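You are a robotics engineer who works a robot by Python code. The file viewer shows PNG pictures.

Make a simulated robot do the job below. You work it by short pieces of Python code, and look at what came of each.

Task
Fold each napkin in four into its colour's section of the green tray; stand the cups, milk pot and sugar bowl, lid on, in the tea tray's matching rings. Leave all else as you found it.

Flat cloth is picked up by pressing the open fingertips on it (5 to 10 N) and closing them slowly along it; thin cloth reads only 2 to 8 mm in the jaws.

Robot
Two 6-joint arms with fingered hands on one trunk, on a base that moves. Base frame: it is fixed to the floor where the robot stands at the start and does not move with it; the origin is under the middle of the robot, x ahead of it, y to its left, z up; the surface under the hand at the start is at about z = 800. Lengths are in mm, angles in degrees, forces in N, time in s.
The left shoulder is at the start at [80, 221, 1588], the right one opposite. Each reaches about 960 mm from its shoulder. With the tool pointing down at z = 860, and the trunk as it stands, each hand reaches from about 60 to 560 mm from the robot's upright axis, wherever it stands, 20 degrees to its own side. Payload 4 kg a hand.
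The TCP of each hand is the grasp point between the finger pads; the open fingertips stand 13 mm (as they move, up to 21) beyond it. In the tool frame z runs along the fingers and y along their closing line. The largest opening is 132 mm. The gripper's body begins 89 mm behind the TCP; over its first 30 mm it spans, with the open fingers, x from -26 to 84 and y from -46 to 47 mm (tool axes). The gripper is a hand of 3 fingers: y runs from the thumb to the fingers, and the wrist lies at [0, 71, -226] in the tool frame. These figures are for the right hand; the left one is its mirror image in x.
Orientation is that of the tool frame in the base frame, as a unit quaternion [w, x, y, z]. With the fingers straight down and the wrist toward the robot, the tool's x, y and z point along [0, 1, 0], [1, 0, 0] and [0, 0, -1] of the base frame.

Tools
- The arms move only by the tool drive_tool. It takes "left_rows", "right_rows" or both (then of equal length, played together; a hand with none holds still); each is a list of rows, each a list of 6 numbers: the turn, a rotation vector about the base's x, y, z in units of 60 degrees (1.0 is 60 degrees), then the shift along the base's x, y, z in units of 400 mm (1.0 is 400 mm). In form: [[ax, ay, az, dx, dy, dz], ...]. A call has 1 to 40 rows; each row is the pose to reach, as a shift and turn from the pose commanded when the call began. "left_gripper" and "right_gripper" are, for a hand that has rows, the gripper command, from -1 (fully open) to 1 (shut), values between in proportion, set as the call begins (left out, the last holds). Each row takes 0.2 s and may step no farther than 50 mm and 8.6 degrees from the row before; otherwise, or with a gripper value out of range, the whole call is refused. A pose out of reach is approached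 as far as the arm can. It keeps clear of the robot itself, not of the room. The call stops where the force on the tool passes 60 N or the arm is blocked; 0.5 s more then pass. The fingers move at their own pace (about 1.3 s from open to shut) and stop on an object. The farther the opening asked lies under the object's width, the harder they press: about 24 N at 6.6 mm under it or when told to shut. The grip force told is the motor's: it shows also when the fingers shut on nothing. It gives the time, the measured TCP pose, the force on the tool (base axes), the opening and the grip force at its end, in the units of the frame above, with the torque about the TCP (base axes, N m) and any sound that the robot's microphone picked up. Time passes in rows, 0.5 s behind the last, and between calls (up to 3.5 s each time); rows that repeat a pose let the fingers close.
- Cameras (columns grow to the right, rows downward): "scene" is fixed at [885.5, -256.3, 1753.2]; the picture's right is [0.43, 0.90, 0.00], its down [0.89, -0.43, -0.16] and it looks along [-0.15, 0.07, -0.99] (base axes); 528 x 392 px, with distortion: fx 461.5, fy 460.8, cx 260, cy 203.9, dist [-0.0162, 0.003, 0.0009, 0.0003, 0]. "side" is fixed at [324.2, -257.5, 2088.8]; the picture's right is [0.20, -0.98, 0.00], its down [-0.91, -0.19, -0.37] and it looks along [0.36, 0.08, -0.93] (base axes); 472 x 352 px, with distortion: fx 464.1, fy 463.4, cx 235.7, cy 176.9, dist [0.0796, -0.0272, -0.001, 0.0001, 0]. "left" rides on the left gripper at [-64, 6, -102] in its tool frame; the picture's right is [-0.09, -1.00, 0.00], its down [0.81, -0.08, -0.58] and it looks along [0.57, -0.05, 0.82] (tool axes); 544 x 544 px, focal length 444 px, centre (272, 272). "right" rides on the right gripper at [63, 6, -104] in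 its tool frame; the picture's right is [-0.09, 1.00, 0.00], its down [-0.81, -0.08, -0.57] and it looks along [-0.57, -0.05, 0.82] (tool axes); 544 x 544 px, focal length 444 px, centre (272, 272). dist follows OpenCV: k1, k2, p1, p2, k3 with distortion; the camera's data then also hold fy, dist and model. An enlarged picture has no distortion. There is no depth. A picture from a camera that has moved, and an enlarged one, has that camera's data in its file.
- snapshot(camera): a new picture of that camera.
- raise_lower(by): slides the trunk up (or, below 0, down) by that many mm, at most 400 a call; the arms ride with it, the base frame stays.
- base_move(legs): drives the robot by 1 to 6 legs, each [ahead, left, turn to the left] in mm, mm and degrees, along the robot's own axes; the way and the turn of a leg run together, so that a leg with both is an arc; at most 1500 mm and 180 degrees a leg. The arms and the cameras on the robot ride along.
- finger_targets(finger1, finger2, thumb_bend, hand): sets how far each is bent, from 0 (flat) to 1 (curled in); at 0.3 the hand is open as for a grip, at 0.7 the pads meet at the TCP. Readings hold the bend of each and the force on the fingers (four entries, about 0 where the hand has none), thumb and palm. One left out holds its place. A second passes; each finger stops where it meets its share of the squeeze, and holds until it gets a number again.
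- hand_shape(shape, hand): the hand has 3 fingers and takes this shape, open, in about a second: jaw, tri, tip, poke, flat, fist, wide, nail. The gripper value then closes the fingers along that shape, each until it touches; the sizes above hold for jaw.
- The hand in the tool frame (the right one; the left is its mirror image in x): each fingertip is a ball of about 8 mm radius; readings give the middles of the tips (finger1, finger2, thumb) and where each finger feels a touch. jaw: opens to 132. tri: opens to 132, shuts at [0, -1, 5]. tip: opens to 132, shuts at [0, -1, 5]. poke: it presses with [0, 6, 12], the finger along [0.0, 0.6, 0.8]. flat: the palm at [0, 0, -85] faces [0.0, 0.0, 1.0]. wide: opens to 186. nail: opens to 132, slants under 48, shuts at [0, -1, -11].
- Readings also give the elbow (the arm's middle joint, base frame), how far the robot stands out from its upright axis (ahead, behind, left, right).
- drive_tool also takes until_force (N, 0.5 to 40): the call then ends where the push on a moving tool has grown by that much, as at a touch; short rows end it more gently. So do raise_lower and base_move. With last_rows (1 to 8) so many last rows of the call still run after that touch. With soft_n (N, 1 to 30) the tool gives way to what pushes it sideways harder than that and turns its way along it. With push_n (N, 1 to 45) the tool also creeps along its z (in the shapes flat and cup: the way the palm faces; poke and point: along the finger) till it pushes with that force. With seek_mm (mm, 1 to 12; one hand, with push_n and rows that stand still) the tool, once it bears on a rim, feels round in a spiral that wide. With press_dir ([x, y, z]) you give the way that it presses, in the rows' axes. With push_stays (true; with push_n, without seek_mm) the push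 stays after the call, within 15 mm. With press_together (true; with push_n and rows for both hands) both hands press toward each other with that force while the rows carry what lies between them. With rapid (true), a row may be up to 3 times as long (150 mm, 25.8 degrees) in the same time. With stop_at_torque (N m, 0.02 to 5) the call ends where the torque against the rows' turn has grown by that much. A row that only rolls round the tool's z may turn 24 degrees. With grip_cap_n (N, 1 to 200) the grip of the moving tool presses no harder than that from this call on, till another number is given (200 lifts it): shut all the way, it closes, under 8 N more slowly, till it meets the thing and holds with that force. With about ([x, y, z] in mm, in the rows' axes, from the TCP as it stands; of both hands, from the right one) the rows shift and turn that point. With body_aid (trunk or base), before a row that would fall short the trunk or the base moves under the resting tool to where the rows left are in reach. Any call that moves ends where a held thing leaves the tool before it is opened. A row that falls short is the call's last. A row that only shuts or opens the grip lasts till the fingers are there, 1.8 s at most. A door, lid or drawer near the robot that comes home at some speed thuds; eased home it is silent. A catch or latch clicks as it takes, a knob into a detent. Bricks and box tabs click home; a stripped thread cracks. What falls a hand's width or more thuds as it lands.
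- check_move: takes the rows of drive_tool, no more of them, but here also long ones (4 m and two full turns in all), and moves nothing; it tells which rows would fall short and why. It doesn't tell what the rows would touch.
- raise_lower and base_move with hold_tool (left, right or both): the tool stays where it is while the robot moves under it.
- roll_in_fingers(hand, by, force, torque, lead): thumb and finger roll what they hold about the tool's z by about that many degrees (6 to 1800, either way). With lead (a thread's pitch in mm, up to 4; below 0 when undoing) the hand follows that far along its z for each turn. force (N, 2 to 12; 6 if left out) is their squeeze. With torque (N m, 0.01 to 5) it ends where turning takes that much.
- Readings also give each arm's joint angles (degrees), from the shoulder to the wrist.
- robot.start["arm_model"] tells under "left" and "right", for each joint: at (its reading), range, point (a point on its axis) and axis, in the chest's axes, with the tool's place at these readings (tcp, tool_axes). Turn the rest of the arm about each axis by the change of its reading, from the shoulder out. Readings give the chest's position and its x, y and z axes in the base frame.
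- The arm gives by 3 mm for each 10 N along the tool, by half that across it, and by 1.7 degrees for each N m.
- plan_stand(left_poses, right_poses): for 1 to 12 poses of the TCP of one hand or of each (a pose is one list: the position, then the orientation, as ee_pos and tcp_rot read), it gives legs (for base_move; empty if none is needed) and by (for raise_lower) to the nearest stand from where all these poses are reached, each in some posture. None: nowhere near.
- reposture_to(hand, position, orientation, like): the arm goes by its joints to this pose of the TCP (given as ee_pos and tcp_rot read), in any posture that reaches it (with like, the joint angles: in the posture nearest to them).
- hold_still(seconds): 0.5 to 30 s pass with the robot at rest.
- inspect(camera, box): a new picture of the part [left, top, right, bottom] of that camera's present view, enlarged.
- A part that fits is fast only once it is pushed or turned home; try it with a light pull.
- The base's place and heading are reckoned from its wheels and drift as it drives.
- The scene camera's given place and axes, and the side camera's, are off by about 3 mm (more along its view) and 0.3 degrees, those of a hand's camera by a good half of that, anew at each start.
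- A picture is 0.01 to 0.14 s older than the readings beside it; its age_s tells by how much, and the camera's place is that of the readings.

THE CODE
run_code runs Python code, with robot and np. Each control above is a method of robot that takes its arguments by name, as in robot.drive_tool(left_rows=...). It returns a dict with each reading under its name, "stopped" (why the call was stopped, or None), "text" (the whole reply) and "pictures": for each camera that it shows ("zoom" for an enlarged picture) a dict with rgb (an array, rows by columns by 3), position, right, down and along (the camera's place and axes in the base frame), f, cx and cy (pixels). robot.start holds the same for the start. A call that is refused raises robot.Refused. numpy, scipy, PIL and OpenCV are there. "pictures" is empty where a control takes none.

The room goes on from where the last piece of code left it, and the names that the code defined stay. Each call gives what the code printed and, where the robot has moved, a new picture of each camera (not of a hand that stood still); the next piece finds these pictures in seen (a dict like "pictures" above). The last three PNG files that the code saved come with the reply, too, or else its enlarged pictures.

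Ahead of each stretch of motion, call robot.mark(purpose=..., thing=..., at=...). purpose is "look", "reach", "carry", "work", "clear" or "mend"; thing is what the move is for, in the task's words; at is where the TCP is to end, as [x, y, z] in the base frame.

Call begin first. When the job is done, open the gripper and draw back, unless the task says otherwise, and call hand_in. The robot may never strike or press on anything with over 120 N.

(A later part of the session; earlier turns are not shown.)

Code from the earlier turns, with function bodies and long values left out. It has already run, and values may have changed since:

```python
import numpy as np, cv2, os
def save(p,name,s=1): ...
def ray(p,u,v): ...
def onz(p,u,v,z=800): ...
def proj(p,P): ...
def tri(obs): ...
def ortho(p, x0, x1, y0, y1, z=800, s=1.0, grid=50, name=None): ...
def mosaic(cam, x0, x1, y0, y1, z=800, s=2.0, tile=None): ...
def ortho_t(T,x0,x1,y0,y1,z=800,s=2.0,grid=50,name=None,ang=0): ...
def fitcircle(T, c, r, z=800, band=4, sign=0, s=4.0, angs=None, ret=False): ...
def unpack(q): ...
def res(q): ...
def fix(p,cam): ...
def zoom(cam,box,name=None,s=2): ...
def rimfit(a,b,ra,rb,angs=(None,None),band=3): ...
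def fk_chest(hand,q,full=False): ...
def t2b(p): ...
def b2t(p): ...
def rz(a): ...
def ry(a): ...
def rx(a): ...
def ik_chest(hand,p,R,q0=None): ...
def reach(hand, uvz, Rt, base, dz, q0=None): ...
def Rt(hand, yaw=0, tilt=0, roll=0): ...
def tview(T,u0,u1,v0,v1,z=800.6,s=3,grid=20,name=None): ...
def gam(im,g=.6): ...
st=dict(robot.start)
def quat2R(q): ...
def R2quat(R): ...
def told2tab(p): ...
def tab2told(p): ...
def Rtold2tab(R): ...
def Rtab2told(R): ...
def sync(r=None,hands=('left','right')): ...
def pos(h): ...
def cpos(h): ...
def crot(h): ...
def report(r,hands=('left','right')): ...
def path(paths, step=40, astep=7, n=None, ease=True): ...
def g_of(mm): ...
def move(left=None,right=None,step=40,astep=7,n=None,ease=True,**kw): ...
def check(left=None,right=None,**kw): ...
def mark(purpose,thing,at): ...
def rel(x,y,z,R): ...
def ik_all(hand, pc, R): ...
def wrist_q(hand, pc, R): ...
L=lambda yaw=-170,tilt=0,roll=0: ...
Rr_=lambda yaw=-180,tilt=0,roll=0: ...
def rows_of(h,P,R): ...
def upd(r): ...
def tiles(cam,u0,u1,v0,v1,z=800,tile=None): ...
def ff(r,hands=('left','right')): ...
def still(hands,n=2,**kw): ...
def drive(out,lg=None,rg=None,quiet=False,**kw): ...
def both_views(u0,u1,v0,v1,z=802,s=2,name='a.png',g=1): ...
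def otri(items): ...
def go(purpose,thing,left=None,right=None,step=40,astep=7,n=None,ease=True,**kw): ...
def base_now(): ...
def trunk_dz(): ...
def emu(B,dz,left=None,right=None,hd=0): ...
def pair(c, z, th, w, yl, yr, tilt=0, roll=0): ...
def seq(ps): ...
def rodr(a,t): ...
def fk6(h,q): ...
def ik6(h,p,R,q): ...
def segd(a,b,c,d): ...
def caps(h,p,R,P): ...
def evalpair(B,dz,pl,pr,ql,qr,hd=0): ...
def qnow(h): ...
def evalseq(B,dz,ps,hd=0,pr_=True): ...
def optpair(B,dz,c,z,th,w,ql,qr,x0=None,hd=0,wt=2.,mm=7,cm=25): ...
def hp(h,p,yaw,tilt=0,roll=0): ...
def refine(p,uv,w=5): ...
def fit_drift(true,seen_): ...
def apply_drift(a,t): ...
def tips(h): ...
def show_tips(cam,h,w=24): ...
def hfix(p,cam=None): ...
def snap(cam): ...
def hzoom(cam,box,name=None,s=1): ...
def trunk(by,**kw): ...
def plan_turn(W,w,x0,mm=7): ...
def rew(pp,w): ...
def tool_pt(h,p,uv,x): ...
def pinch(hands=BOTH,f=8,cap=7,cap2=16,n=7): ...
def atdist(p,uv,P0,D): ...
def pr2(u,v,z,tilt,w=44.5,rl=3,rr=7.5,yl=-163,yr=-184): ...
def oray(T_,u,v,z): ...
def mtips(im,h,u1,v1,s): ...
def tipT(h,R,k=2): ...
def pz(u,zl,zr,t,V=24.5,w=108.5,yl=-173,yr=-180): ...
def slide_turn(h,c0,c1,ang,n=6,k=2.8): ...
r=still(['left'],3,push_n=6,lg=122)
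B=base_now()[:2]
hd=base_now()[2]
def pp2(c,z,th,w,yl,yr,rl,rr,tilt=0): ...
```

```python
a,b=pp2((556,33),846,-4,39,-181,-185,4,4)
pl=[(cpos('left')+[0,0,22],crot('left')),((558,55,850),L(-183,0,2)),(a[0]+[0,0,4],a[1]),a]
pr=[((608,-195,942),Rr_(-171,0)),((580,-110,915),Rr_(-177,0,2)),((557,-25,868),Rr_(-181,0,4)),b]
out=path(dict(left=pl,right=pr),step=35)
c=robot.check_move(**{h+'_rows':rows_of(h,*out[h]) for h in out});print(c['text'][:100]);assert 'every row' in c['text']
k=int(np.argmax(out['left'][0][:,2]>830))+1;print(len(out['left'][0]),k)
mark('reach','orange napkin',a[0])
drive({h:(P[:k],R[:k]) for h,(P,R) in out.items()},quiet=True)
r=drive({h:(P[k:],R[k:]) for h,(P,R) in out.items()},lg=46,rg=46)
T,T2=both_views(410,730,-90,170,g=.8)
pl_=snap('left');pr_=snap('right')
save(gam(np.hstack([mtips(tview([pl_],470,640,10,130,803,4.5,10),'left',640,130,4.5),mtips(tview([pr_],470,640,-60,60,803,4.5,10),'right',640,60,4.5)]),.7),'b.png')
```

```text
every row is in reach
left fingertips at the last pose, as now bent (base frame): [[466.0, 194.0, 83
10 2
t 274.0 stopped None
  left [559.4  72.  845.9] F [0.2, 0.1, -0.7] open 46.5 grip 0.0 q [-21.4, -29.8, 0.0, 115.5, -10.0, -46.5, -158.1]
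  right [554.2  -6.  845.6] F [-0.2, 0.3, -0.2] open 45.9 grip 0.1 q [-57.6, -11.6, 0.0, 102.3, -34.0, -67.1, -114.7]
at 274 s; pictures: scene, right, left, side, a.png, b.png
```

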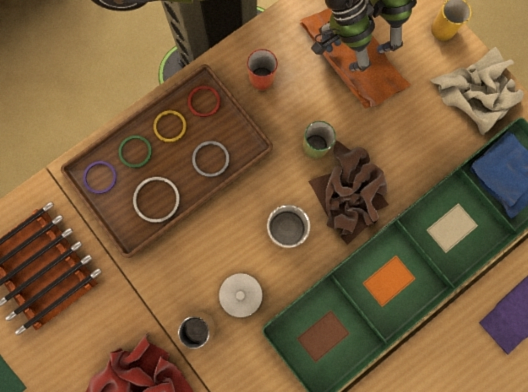

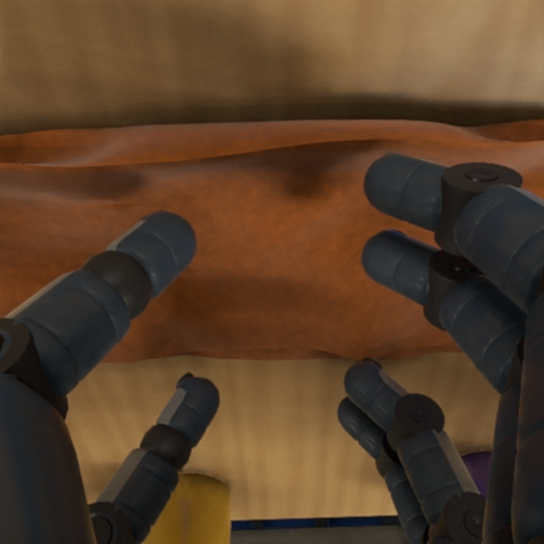

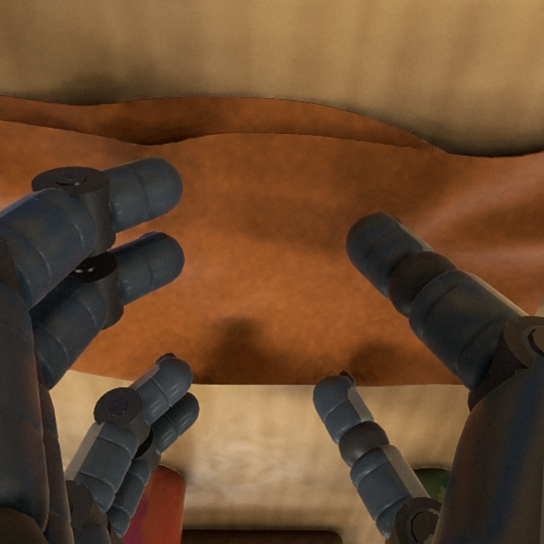

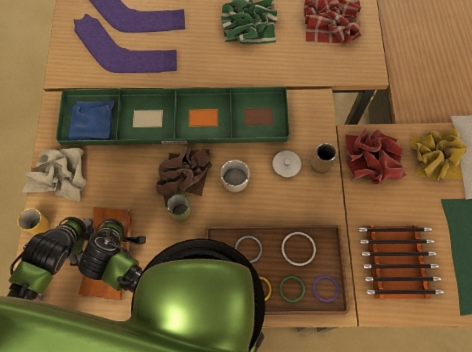

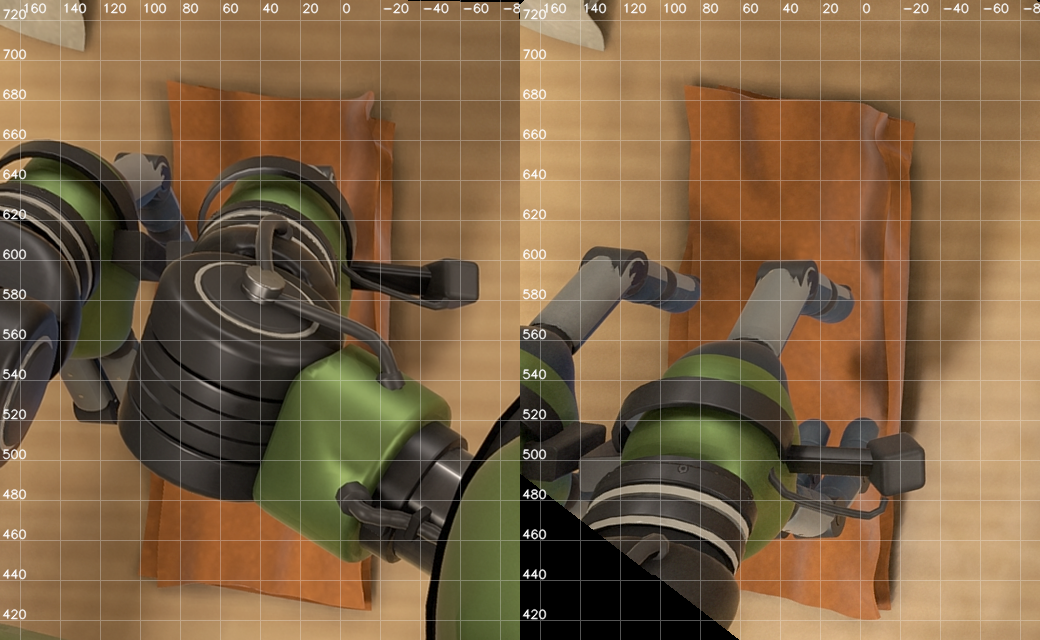

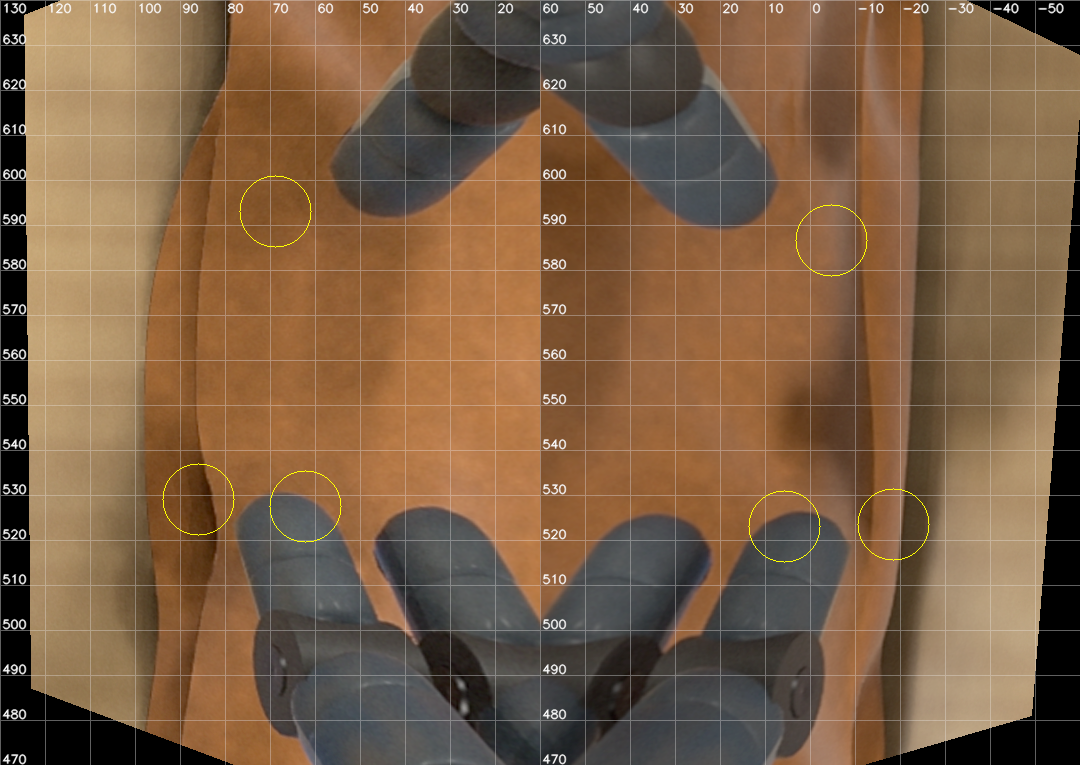

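```python
a,b=pp2((556.6,33),819,-4.5,36,-180.5,-185,4,5)
r=go('reach','orange napkin',[a],[b],step=14)
r=pinch()
x=snap('left');y=snap('right');save(gam(np.hstack([x['rgb'],y['rgb']]),.7),'a.png')
a1,b1=pp2((557,33),826,-4.5,36,-180.5,-185,4,5);a2,b2=pp2((560,33),860,-3,36,-180.5,-185,4,5)
r=go('work','orange napkin',[a1,a2],[b1,b2],step=12);ff(r)
x=snap('left');y=snap('right');save(gam(np.hstack([x['rgb'],y['rgb']]),.7),'b.png')
```

```text
t 275.3 stopped None
  left [559.6  69.  818.4] F [0.9, -0.5, -0.9] open 46.5 grip 0.0 q [-22.3, -28.7, 0.0, 110.2, -11.5, -42.5, -155.9]
  right [554.4  -2.7 818.8] F [0.0, 0.4, -0.1] open 45.9 grip 0.1 q [-57.7, -11.0, 0.0, 97.2, -35.2, -63.1, -110.9]
pressed [(array([559.6,  68.7, 815.2]), [-0.8, 1.6, 8.6], [0.01, 0.37, -0.03]), (array([554.2,  -2.4, 815.4]), [0.0, -0.1, 9.2], [-0.32, 0.31, 0.01])]
t 278.9 stopped None
  left [560.6  68.3 816.3] F [0.5, 0.1, 8.9] open 9.0 grip 7.0 q [-22.2, -28.3, 0.0, 109.5, -11.6, -42.1, -155.9]
  right [555.2  -1.3 816.2] F [-0.6, -0.6, 9.5] open 0.0 grip 0.0 q [-57.6, -10.6, 0.0, 96.4, -35.3, -62.5, -110.6]
   left fingers [0.0, 0.0, 0.0, 0.0, 0.2, 0.0] tips [[-11.8, 27.9, 4.2], [12.0, 13.1, 7.2], [-0.4, -9.6, 4.5]] tq [0.1, 0.19, -0.01]
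   right fingers [0.0, 0.1, 0.0, 0.0, 0.0, 0.0] tips [[12.0, 16.0, 5.8], [-11.7, 7.9, 7.1], [-0.3, -8.9, 5.7]] tq [-0.05, 0.05, -0.02]
t 279.7 stopped None
  left [560.1  67.7 814.8] F [0.7, -2.2, 2.2] open 6.2 grip 15.8 q [-22.5, -28.3, 0.0, 109.4, -11.7, -42.0, -155.5]
  right [555.6  -1.1 815.9] F [-0.4, 2.9, 2.8] open 0.0 grip 16.1 q [-57.6, -10.7, 0.0, 96.4, -35.4, -62.4, -110.6]
   left fingers [0.0, 0.0, 0.0, 0.0, 0.0, 0.0] tips [[-10.9, 19.1, 2.3], [12.2, 9.5, 5.0], [-0.3, -3.9, 1.4]] tq [0.1, 0.05, 0.01]
   right fingers [0.0, 0.0, 0.0, 0.0, 0.0, 0.0] tips [[11.8, 9.1, 3.2], [-11.9, 5.6, 4.4], [0.3, -5.9, 3.0]] tq [-0.11, -0.06, -0.02]
t 281.8 stopped None
  left [561.4  69.  858.9] F [2.1, -5.6, -2.2] open 5.0 grip 16.3 q [-22.6, -29.6, 0.0, 117.6, -11.8, -49.4, -155.2]
  right [557.1  -2.7 859. ] F [-0.8, 5.6, -0.2] open 0.0 grip 16.0 q [-56.9, -11.8, 0.0, 104.7, -32.5, -67.3, -116.7]
   left fingers [0.1, 0.0, 0.1, 0.1, 0.0, 0.1] tips [[-11.5, 18.7, 3.4], [12.2, 9.5, 5.0], [0.3, -3.4, 2.5]] tq [0.0, 0.09, -0.01]
   right fingers [0.1, 0.0, 0.0, 0.0, 0.0, 0.0] tips [[13.0, 7.5, 2.6], [-11.7, 6.0, 5.9], [0.3, -5.9, 3.0]] tq [-0.02, 0.07, -0.01]
at 282 s; pictures: scene, right, left, side, a.png, b.png
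```

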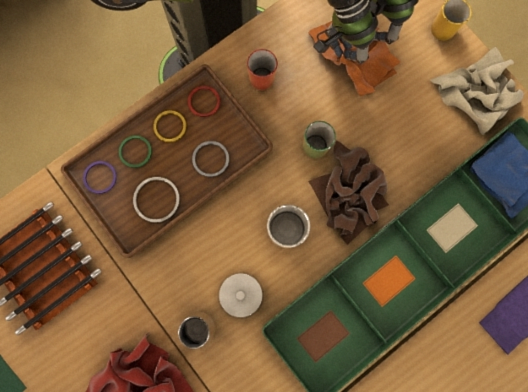

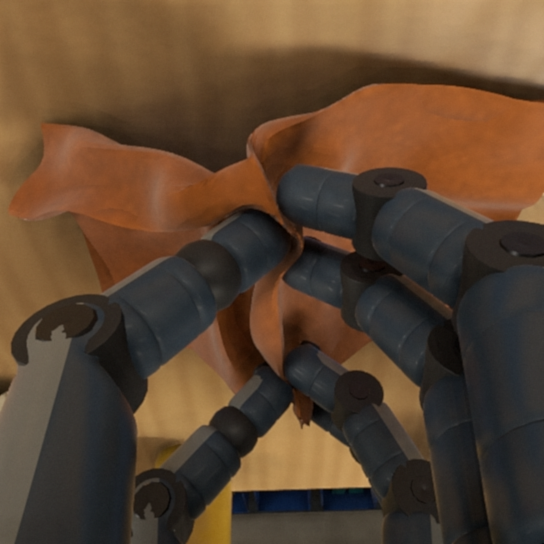

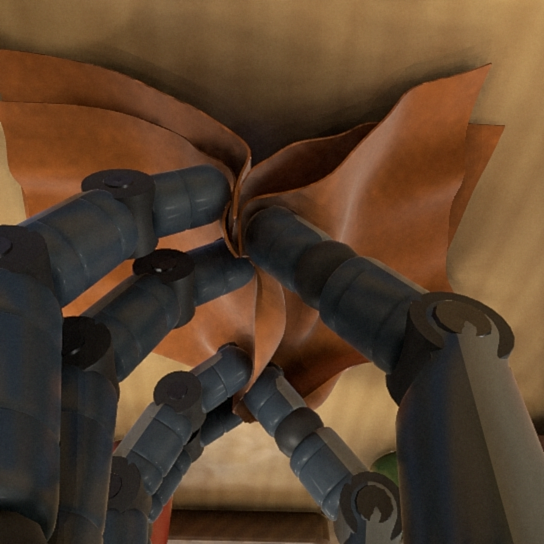

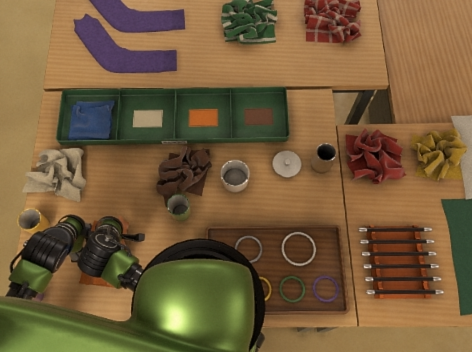

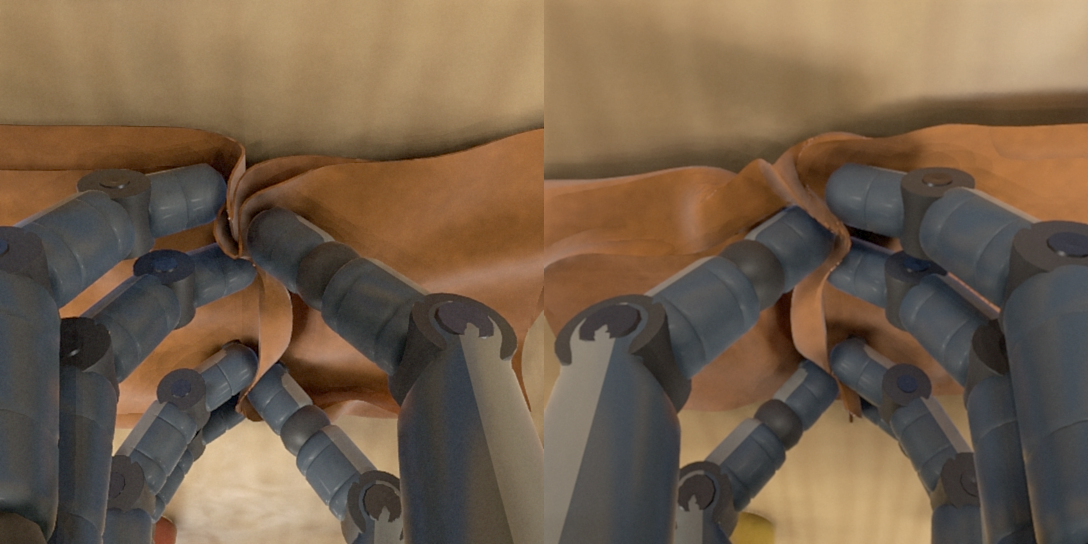

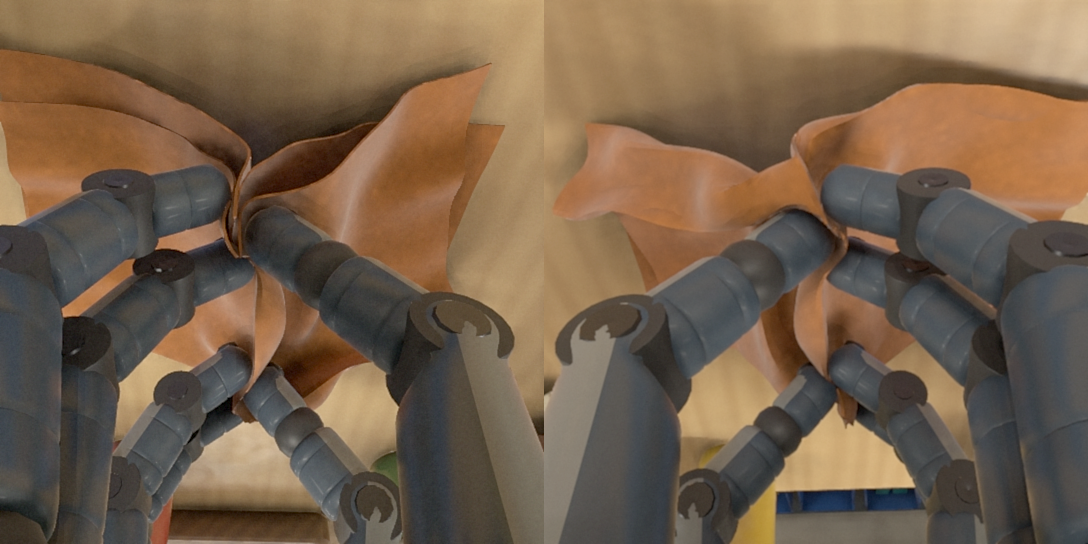

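```python
T=tiles('side',870,1090,-420,40);T2=tiles('scene',870,1090,-420,40)
save(np.vstack([tview(T,870,1090,-420,40,806,3,20),tview(T2,870,1090,-420,40,806,3,20)]),'a.png')
def pr2(u,v,z,tilt,w=34.5,rl=8,rr=5,yl=-186,yr=-167):
    return (np.array([u,v+w,z],float),Rt('left',yl,tilt,rl)),(np.array([u,v-w,z],float),Rt('right',yr,tilt,rr))
B=base_now()[:2];hd=base_now()[2]
for kw in (dict(rl=8,rr=5,yl=-186,yr=-167),dict(rl=10,rr=6,yl=-186,yr=-167),dict(rl=9,rr=5,yl=-190,yr=-165)):
    ps=[pr2(820,-190,1055,28,**kw),pr2(970,-227,1065,36,**kw)]
    print(kw);evalseq(B,109,ps,hd=hd)
    ps2=[pr2(970,-227,965,36,**kw),pr2(1040,-227,935,44,**kw),pr2(1003,-227,903,47,**kw),pr2(945,-227,863,50,**kw),pr2(938,-227,853,38,**kw)]
    evalseq(B,209,ps2,hd=hd)
```

```text
{'rl': 8, 'rr': 5, 'yl': -186, 'yr': -167}
0 [ -40.   12.  102.  -34.  -53. -142.] 30 [  -8.   -3.  120.  -15.  -52. -154.] 18 clear -12
1 [ -34.   31.   71.  -44.  -34. -132.] 40 [  -1.   15.   96.  -10.  -36. -158.] 14 clear -12
0 [ -34.   31.   71.  -44.  -34. -132.] 40 [  -1.   15.   96.  -10.  -36. -158.] 14 clear -12
1 [-32.  41.  43. -89. -21. -87.] 41 [  -1.   22.   76.  -22.  -16. -146.] 26 clear -12
2 [ -34.   34.   48. -101.  -24.  -76.] 46 [  -1.   14.   79.  -38.  -10. -129.] 43 clear -12
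3 [ -38.   25.   54. -111.  -29.  -66.] 52 [ -1.   5.  83. -99.  -6. -68.] 64 clear -12
4 [-37.  26.  58. -76. -26. -98.] 56 [  -1.    7.   86.  -21.  -17. -146.] 26 clear -12
{'rl': 10, 'rr': 6, 'yl': -186, 'yr': -167}
0 [ -39.   11.  103.  -32.  -51. -142.] 30 [  -7.   -3.  120.  -14.  -52. -154.] 18 clear -1
1 [ -34.   30.   72.  -42.  -33. -134.] 38 [  -1.   15.   96.   -8.  -36. -159.] 13 clear -1
0 [ -34.   30.   72.  -42.  -33. -134.] 38 [  -1.   15.   96.   -8.  -36. -159.] 13 clear -1
1 [-31.  40.  45. -89. -19. -86.] 43 [  -1.   22.   76.  -17.  -16. -149.] 23 clear -1
2 [ -33.   33.   49. -102.  -22.  -74.] 47 [  -1.   14.   79.  -31.   -9. -135.] 37 clear -1
3 [ -37.   24.   55. -113.  -27.  -63.] 51 [  -1.    5.   83. -101.   -5.  -65.] 63 clear -1
4 [-36.  25.  59. -75. -24. -97.] 57 [  -1.    7.   86.  -17.  -17. -150.] 22 clear -1
{'rl': 9, 'rr': 5, 'yl': -190, 'yr': -165}
0 [ -39.   11.  103.  -30.  -50. -147.] 25 [  -8.   -3.  120.  -17.  -53. -151.] 21 clear -6
1 [ -34.   30.   72.  -39.  -32. -140.] 32 [  -1.   15.   96.  -12.  -37. -155.] 17 clear -6
0 [ -34.   30.   72.  -39.  -32. -140.] 32 [  -1.   15.   96.  -12.  -37. -155.] 17 clear -6
1 [-31.  40.  45. -88. -17. -91.] 43 [  -1.   22.   76.  -26.  -17. -140.] 32 clear -6
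2 [ -33.   33.   50. -103.  -20.  -77.] 48 [  -1.   15.   79.  -43.  -11. -123.] 49 clear -6
3 [ -37.   24.   55. -114.  -25.  -66.] 50 [ -2.   5.  83. -94.  -8. -71.] 64 clear -6
4 [ -36.   25.   59.  -74.  -22. -102.] 57 [  -2.    7.   86.  -25.  -18. -141.] 31 clear -6
at 282 s; pictures: a.png
```

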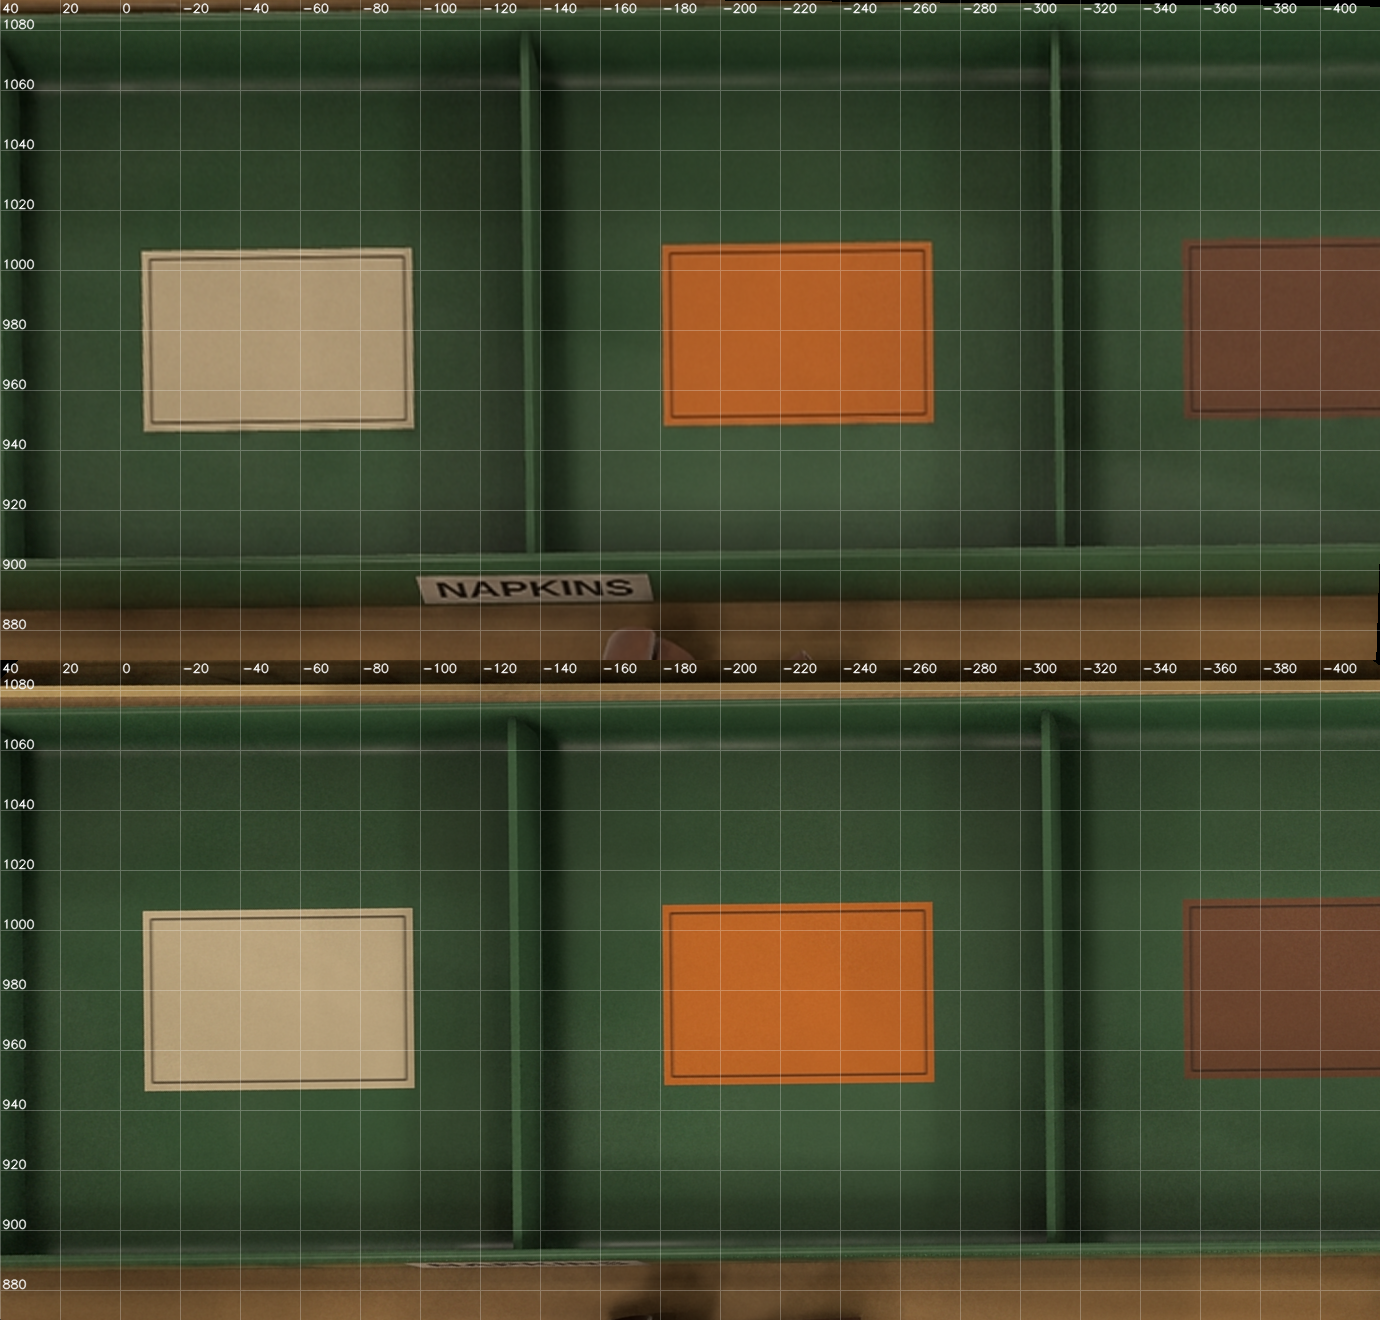

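```python
def pr2(u,v,z,tilt,w=34.5,rl=8,rr=5,yl=-184,yr=-171):
    return (np.array([u,v+w,z],float),Rt('left',yl,tilt,rl)),(np.array([u,v-w,z],float),Rt('right',yr,tilt,rr))
VO=-227
ps=[pr2(585,28,925,3,rl=5,rr=5,yl=-182,yr=-183),pr2(680,-25,1005,15,rl=6,yr=-179),pr2(830,-160,1045,29),pr2(970,VO,1050,38),pr2(1036,VO,1036,42)]
evalseq(B,109,ps,hd=hd)
r=go('carry','orange napkin',*seq(ps),step=38);ff(r)
mark('carry','orange napkin',(1036,VO+34,936))
r=trunk(-100)
p=zoom('side',[140,70,250,160]);save(gam(p['rgb'],.7),'c.png',2)
p2=zoom('scene',[330,210,450,330]);save(gam(p2['rgb'],.7),'b.png',1.5)
```

```text
0 [ -23.  -27.  127.  -12.  -58. -155.] 17 [ -53.  -10.  114.  -30.  -73. -127.] 33 clear -13
1 [ -28.  -15.  128.  -18.  -60. -154.] 18 [ -40.   -8.  122.  -31.  -68. -138.] 25 clear -11
2 [ -36.    9.  103.  -34.  -50. -141.] 31 [ -12.   -2.  117.  -18.  -48. -153.] 19 clear -10
3 [ -35.   30.   68.  -53.  -32. -123.] 49 [  -1.   13.   94.   -6.  -30. -165.] 7 clear -10
4 [-32.  41.  45. -80. -23. -94.] 43 [  -0.   22.   77.   -9.  -18. -161.] 11 clear -10
t 286.6 stopped None
  left [1037.1 -194.5 1036.2] F [2.0, -4.0, 0.0] open 4.0 grip 16.1 q [-32.2, 39.0, 0.0, 48.1, -79.3, -23.6, -95.5]
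  right [1035.6 -264.5 1034.8] F [-3.0, 5.2, -1.4] open 0.0 grip 16.2 q [-0.6, 20.4, 0.0, 79.0, -9.0, -18.3, -161.1]
   left fingers [0.0, 0.0, 0.0, 0.0, 0.0, 0.0] tips [[-12.6, 17.1, 2.7], [11.9, 9.1, 6.2], [0.5, -3.4, 3.0]] tq [0.14, 0.04, 0.12]
   right fingers [0.0, 0.0, 0.1, 0.1, 0.1, 0.0] tips [[13.0, 7.5, 2.6], [-11.7, 6.0, 5.9], [-0.3, -5.2, 2.8]] tq [-0.15, -0.29, -0.3]
t 288.5 stopped None
  left [1037.  -194.9  936.2] F [2.7, -4.4, 0.2] open 4.0 grip 16.4 q [-32.2, 39.0, 0.0, 48.0, -79.5, -23.5, -95.2]
  right [1035.3 -264.9  935.4] F [-2.7, 5.4, -1.3] open 0.0 grip 15.8 q [-0.6, 20.4, 0.0, 79.1, -8.8, -18.4, -161.3]
dz 208.9000000000001
at 289 s; pictures: scene, right, left, side, c.png, b.png
```

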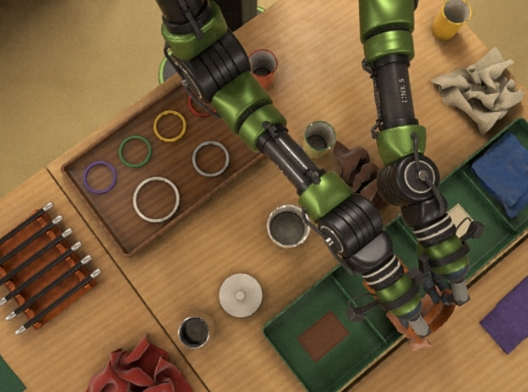

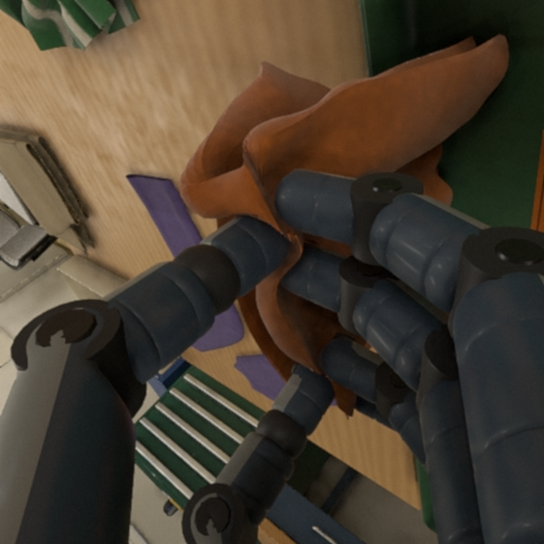

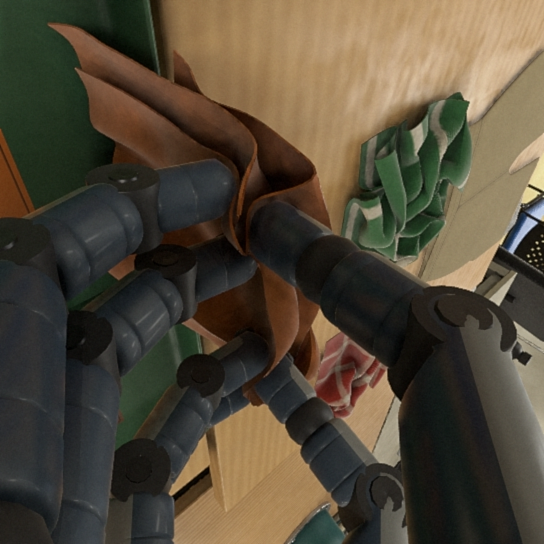

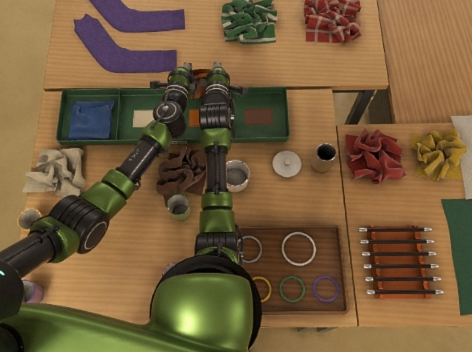

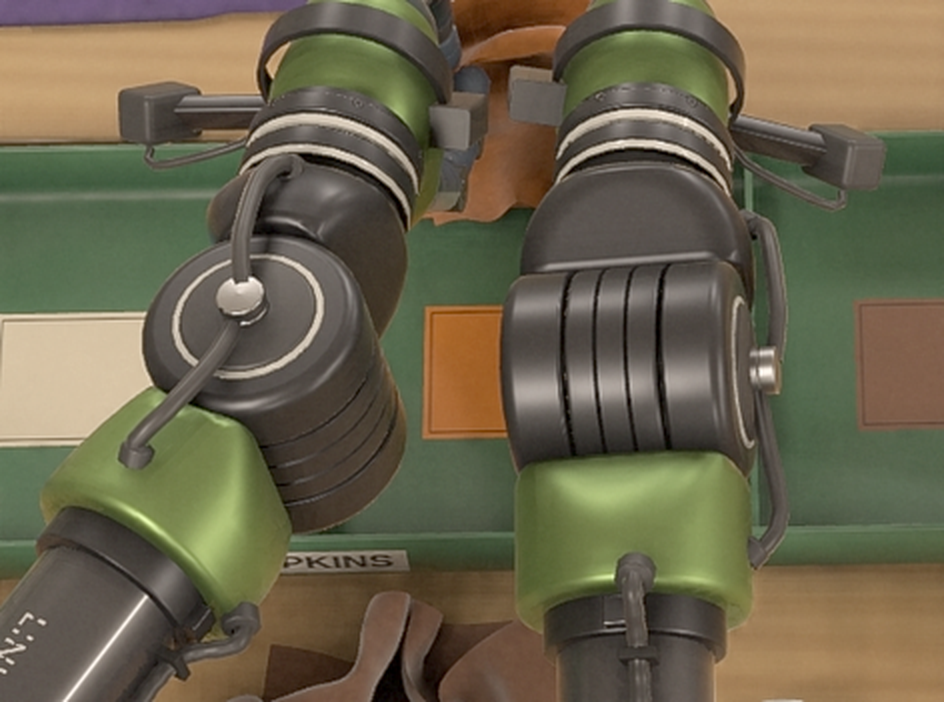

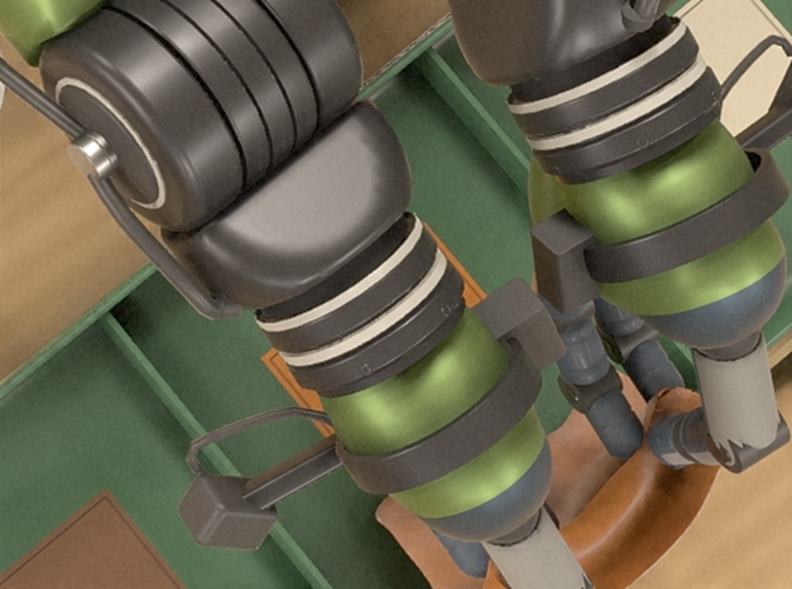

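```python
pl_=snap('left');pr_=snap('right')
def atdist(p,uv,P0,D):
    o,d=ray(p,*uv);w=o-t2b(P0);b=w@d;t=-b+np.sqrt(max(0,b*b-(w@w-D*D)));return b2t(o+t*d)
for uv in ((50,24),(77,68),(173,50)): print('L',uv,[atdist(pl_,uv,pos('left'),D).round(0) for D in (95,105)])
for uv in ((503,36),(472,38),(263,63)): print('R',uv,[atdist(pr_,uv,pos('right'),D).round(0) for D in (95,105)])
p3=zoom('scene',[380,290,480,365]);save(gam(p3['rgb'],.7),'b.png',1)
p4=zoom('side',[170,50,240,102]);save(gam(p4['rgb'],.7),'c.png',1.6)
a=hzoom('left',[20,0,340,320]);b=hzoom('right',[170,0,520,350]);save(gam(np.hstack([a['rgb'],b['rgb']]),.6),'a.png',1.3)
```

```text
L (50, 24) [array([1027., -158.,  849.]), array([1031., -161.,  837.])]
L (77, 68) [array([1033., -174.,  844.]), array([1037., -177.,  833.])]
L (173, 50) [array([1069., -173.,  849.]), array([1074., -176.,  840.])]
R (503, 36) [array([1014., -285.,  845.]), array([1018., -281.,  833.])]
R (472, 38) [array([1024., -284.,  843.]), array([1029., -280.,  832.])]
R (263, 63) [array([1097., -286.,  866.]), array([1104., -283.,  858.])]
at 289 s; pictures: b.png, c.png, a.png
```

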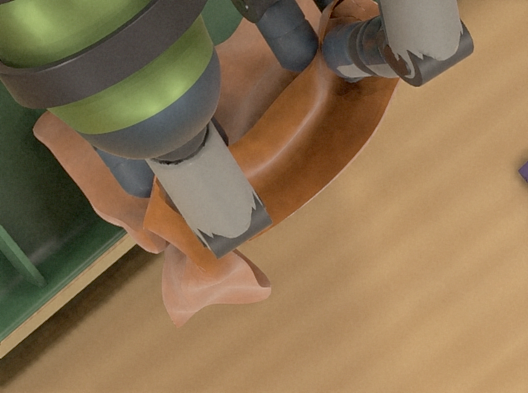

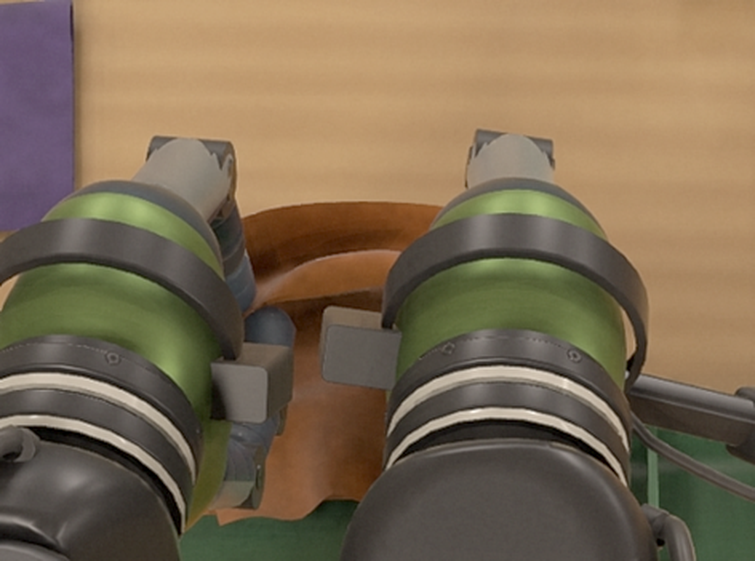

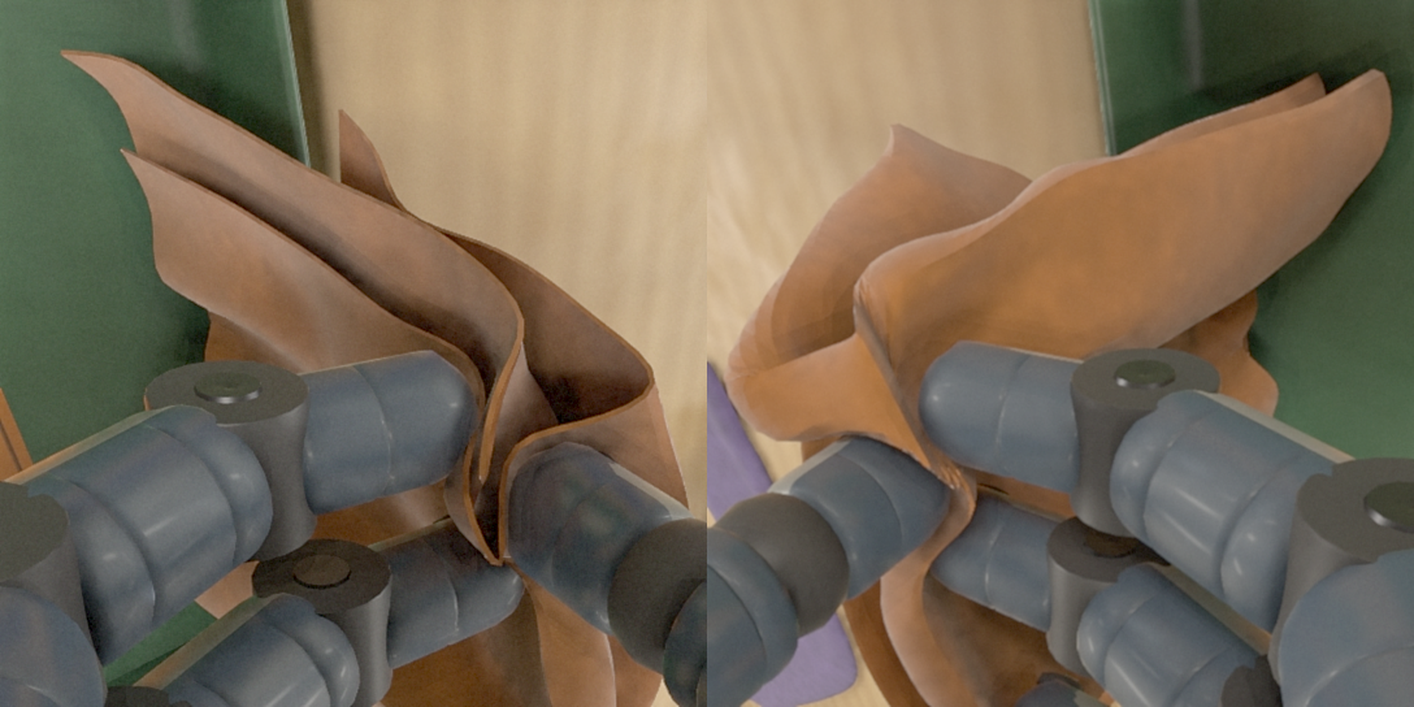

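```python
kw=dict(w=33.5)
VO=-226
ps=[pr2(1056,VO,926,47,**kw),pr2(1058,VO,909,49,**kw),pr2(1030,VO,903,49,**kw),pr2(1002,VO,893,49,**kw)]
evalseq(B,209,ps,hd=hd)
r=go('carry','orange napkin',*seq(ps),step=15);ff(r)
pl_=snap('left');pr_=snap('right')
save(gam(np.hstack([pl_['rgb'],pr_['rgb']]),.6),'a.png',1.3)
p3=zoom('scene',[350,260,470,350]);save(gam(p3['rgb'],.7),'b.png',1.5)
```

```text
0 [ -31.   46.   30. -115.  -25.  -59.] 28 [  -1.   23.   70.  -24.   -7. -146.] 26 clear -12
1 [ -31.   43.   34. -123.  -24.  -52.] -3 [ -1.  23.  65. -77.  -3. -93.] 63 clear -11
2 [ -33.   41.   35. -118.  -27.  -57.] 33 [  -1.   19.   72.  -55.   -4. -115.] 57 clear -12
3 [ -34.   34.   44. -111.  -27.  -64.] 42 [  -1.   14.   77.  -53.   -4. -117.] 55 clear -12
t 292.5 stopped None
  left [1000.5 -189.1  891.3] F [2.9, -3.2, 0.5] open 4.0 grip 15.9 q [-34.1, 31.9, 0.0, 48.9, -107.0, -26.1, -68.6]
  right [1001.3 -257.2  892.9] F [-3.2, 4.8, -2.4] open 0.0 grip 15.6 q [-1.7, 12.8, 0.0, 78.3, -59.1, -4.9, -110.8]
   left fingers [0.0, 0.0, 0.0, 0.0, 0.0, 0.0] tips [[-12.6, 17.1, 2.7], [11.9, 9.1, 6.2], [0.5, -3.4, 3.0]] tq [0.13, 0.16, 0.16]
   right fingers [0.1, 0.0, 0.1, 0.1, 0.0, 0.0] tips [[13.0, 7.5, 2.6], [-11.2, 7.6, 5.8], [-0.3, -5.2, 2.8]] tq [-0.1, -0.41, -0.39]
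at 293 s; pictures: scene, right, left, side, a.png, b.png
```

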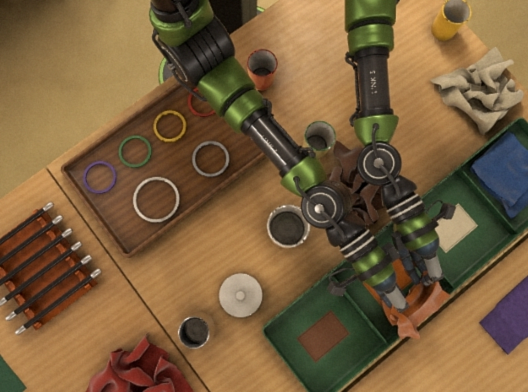

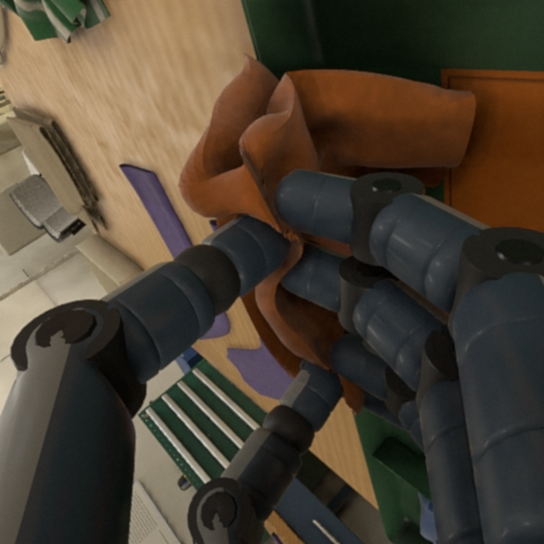

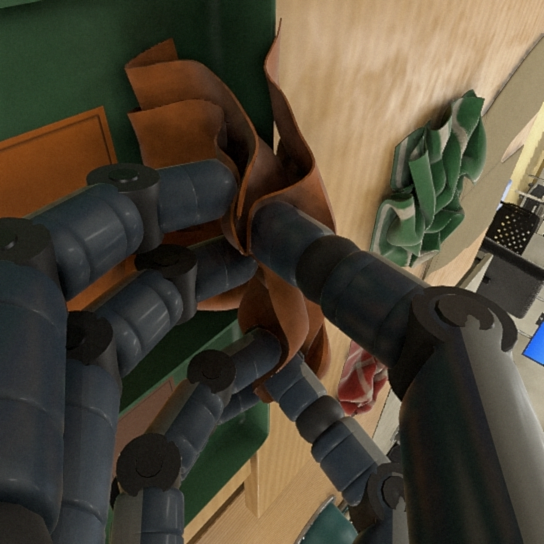

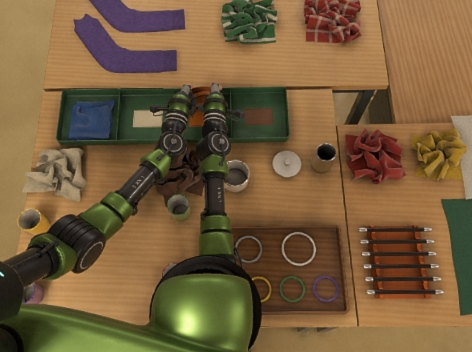

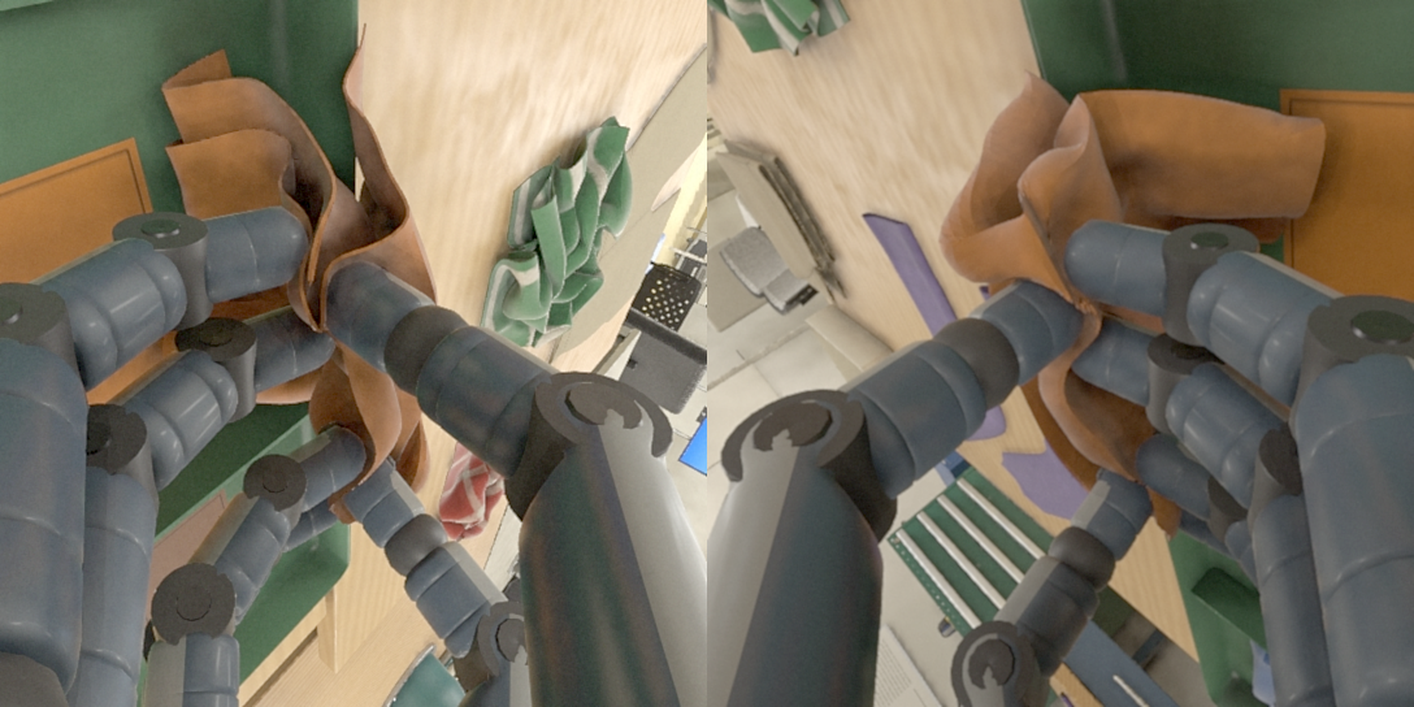

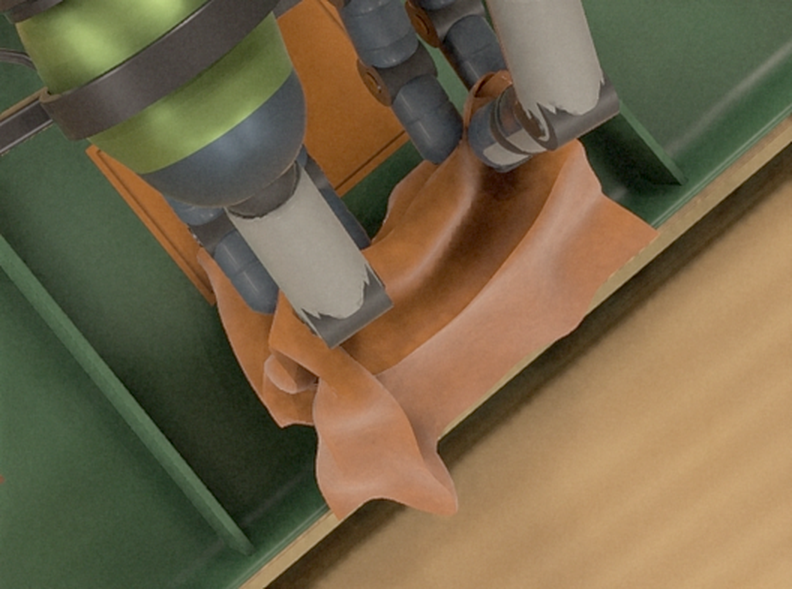

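```python
def pr3(u,v,z,tl,tr,du=0,w=33.5,rl=8,rr=5,yl=-184,yr=-171):
    th=np.degrees(np.arcsin(du/2/w));a,b=pr2(0,0,0,tl,w,rl,rr,yl,yr)[0],pr2(0,0,0,tr,w,rl,rr,yl,yr)[1];c=np.array([u,v,z],float)
    return (c+rz(th)@a[0],a[1]),(c+rz(th)@b[0],b[1])
ps=[pr3(1022,VO,935,47,48,4),pr3(1055,VO,950,47,50,12),pr3(1076,VO,946,47,52,20),pr3(1074,VO,926,47,50,20)]
evalseq(B,209,ps,hd=hd)
r=check(*seq(ps),step=20)
```

```text
0 [-33.  36.  50. -92. -24. -84.] 48 [  -1.   18.   79.  -18.  -10. -152.] 20 clear -12
1 [-32.  42.  42. -97. -23. -79.] 40 [  -1.   23.   72.  -27.   -7. -143.] 29 clear -13
2 [ -31.   48.   31. -110.  -24.  -64.] 29 [ -1.  27.  64. -95.  -3. -74.] 62 clear -13
3 [ -31.   51.   20. -124.  -27.  -49.] 18 [  -1.   28.   61. -102.   -3.  -68.] 59 clear -14
9 rows: every row is in reach
left fingertips at the last pose, as now bent (base frame): [[1073.0, 48.0, 911.0], [1082.0, 25.0, 916.0], [1087.0, 38.0, 927.0]]
right fingertips at the last pose, as now bent (base frame): [[1113.0, -30.0, 916.0], [1112.0, -6.0, 919.0], [1120.0, -19.0, 928.0]]
at 293 s; pictures: scene, side
```

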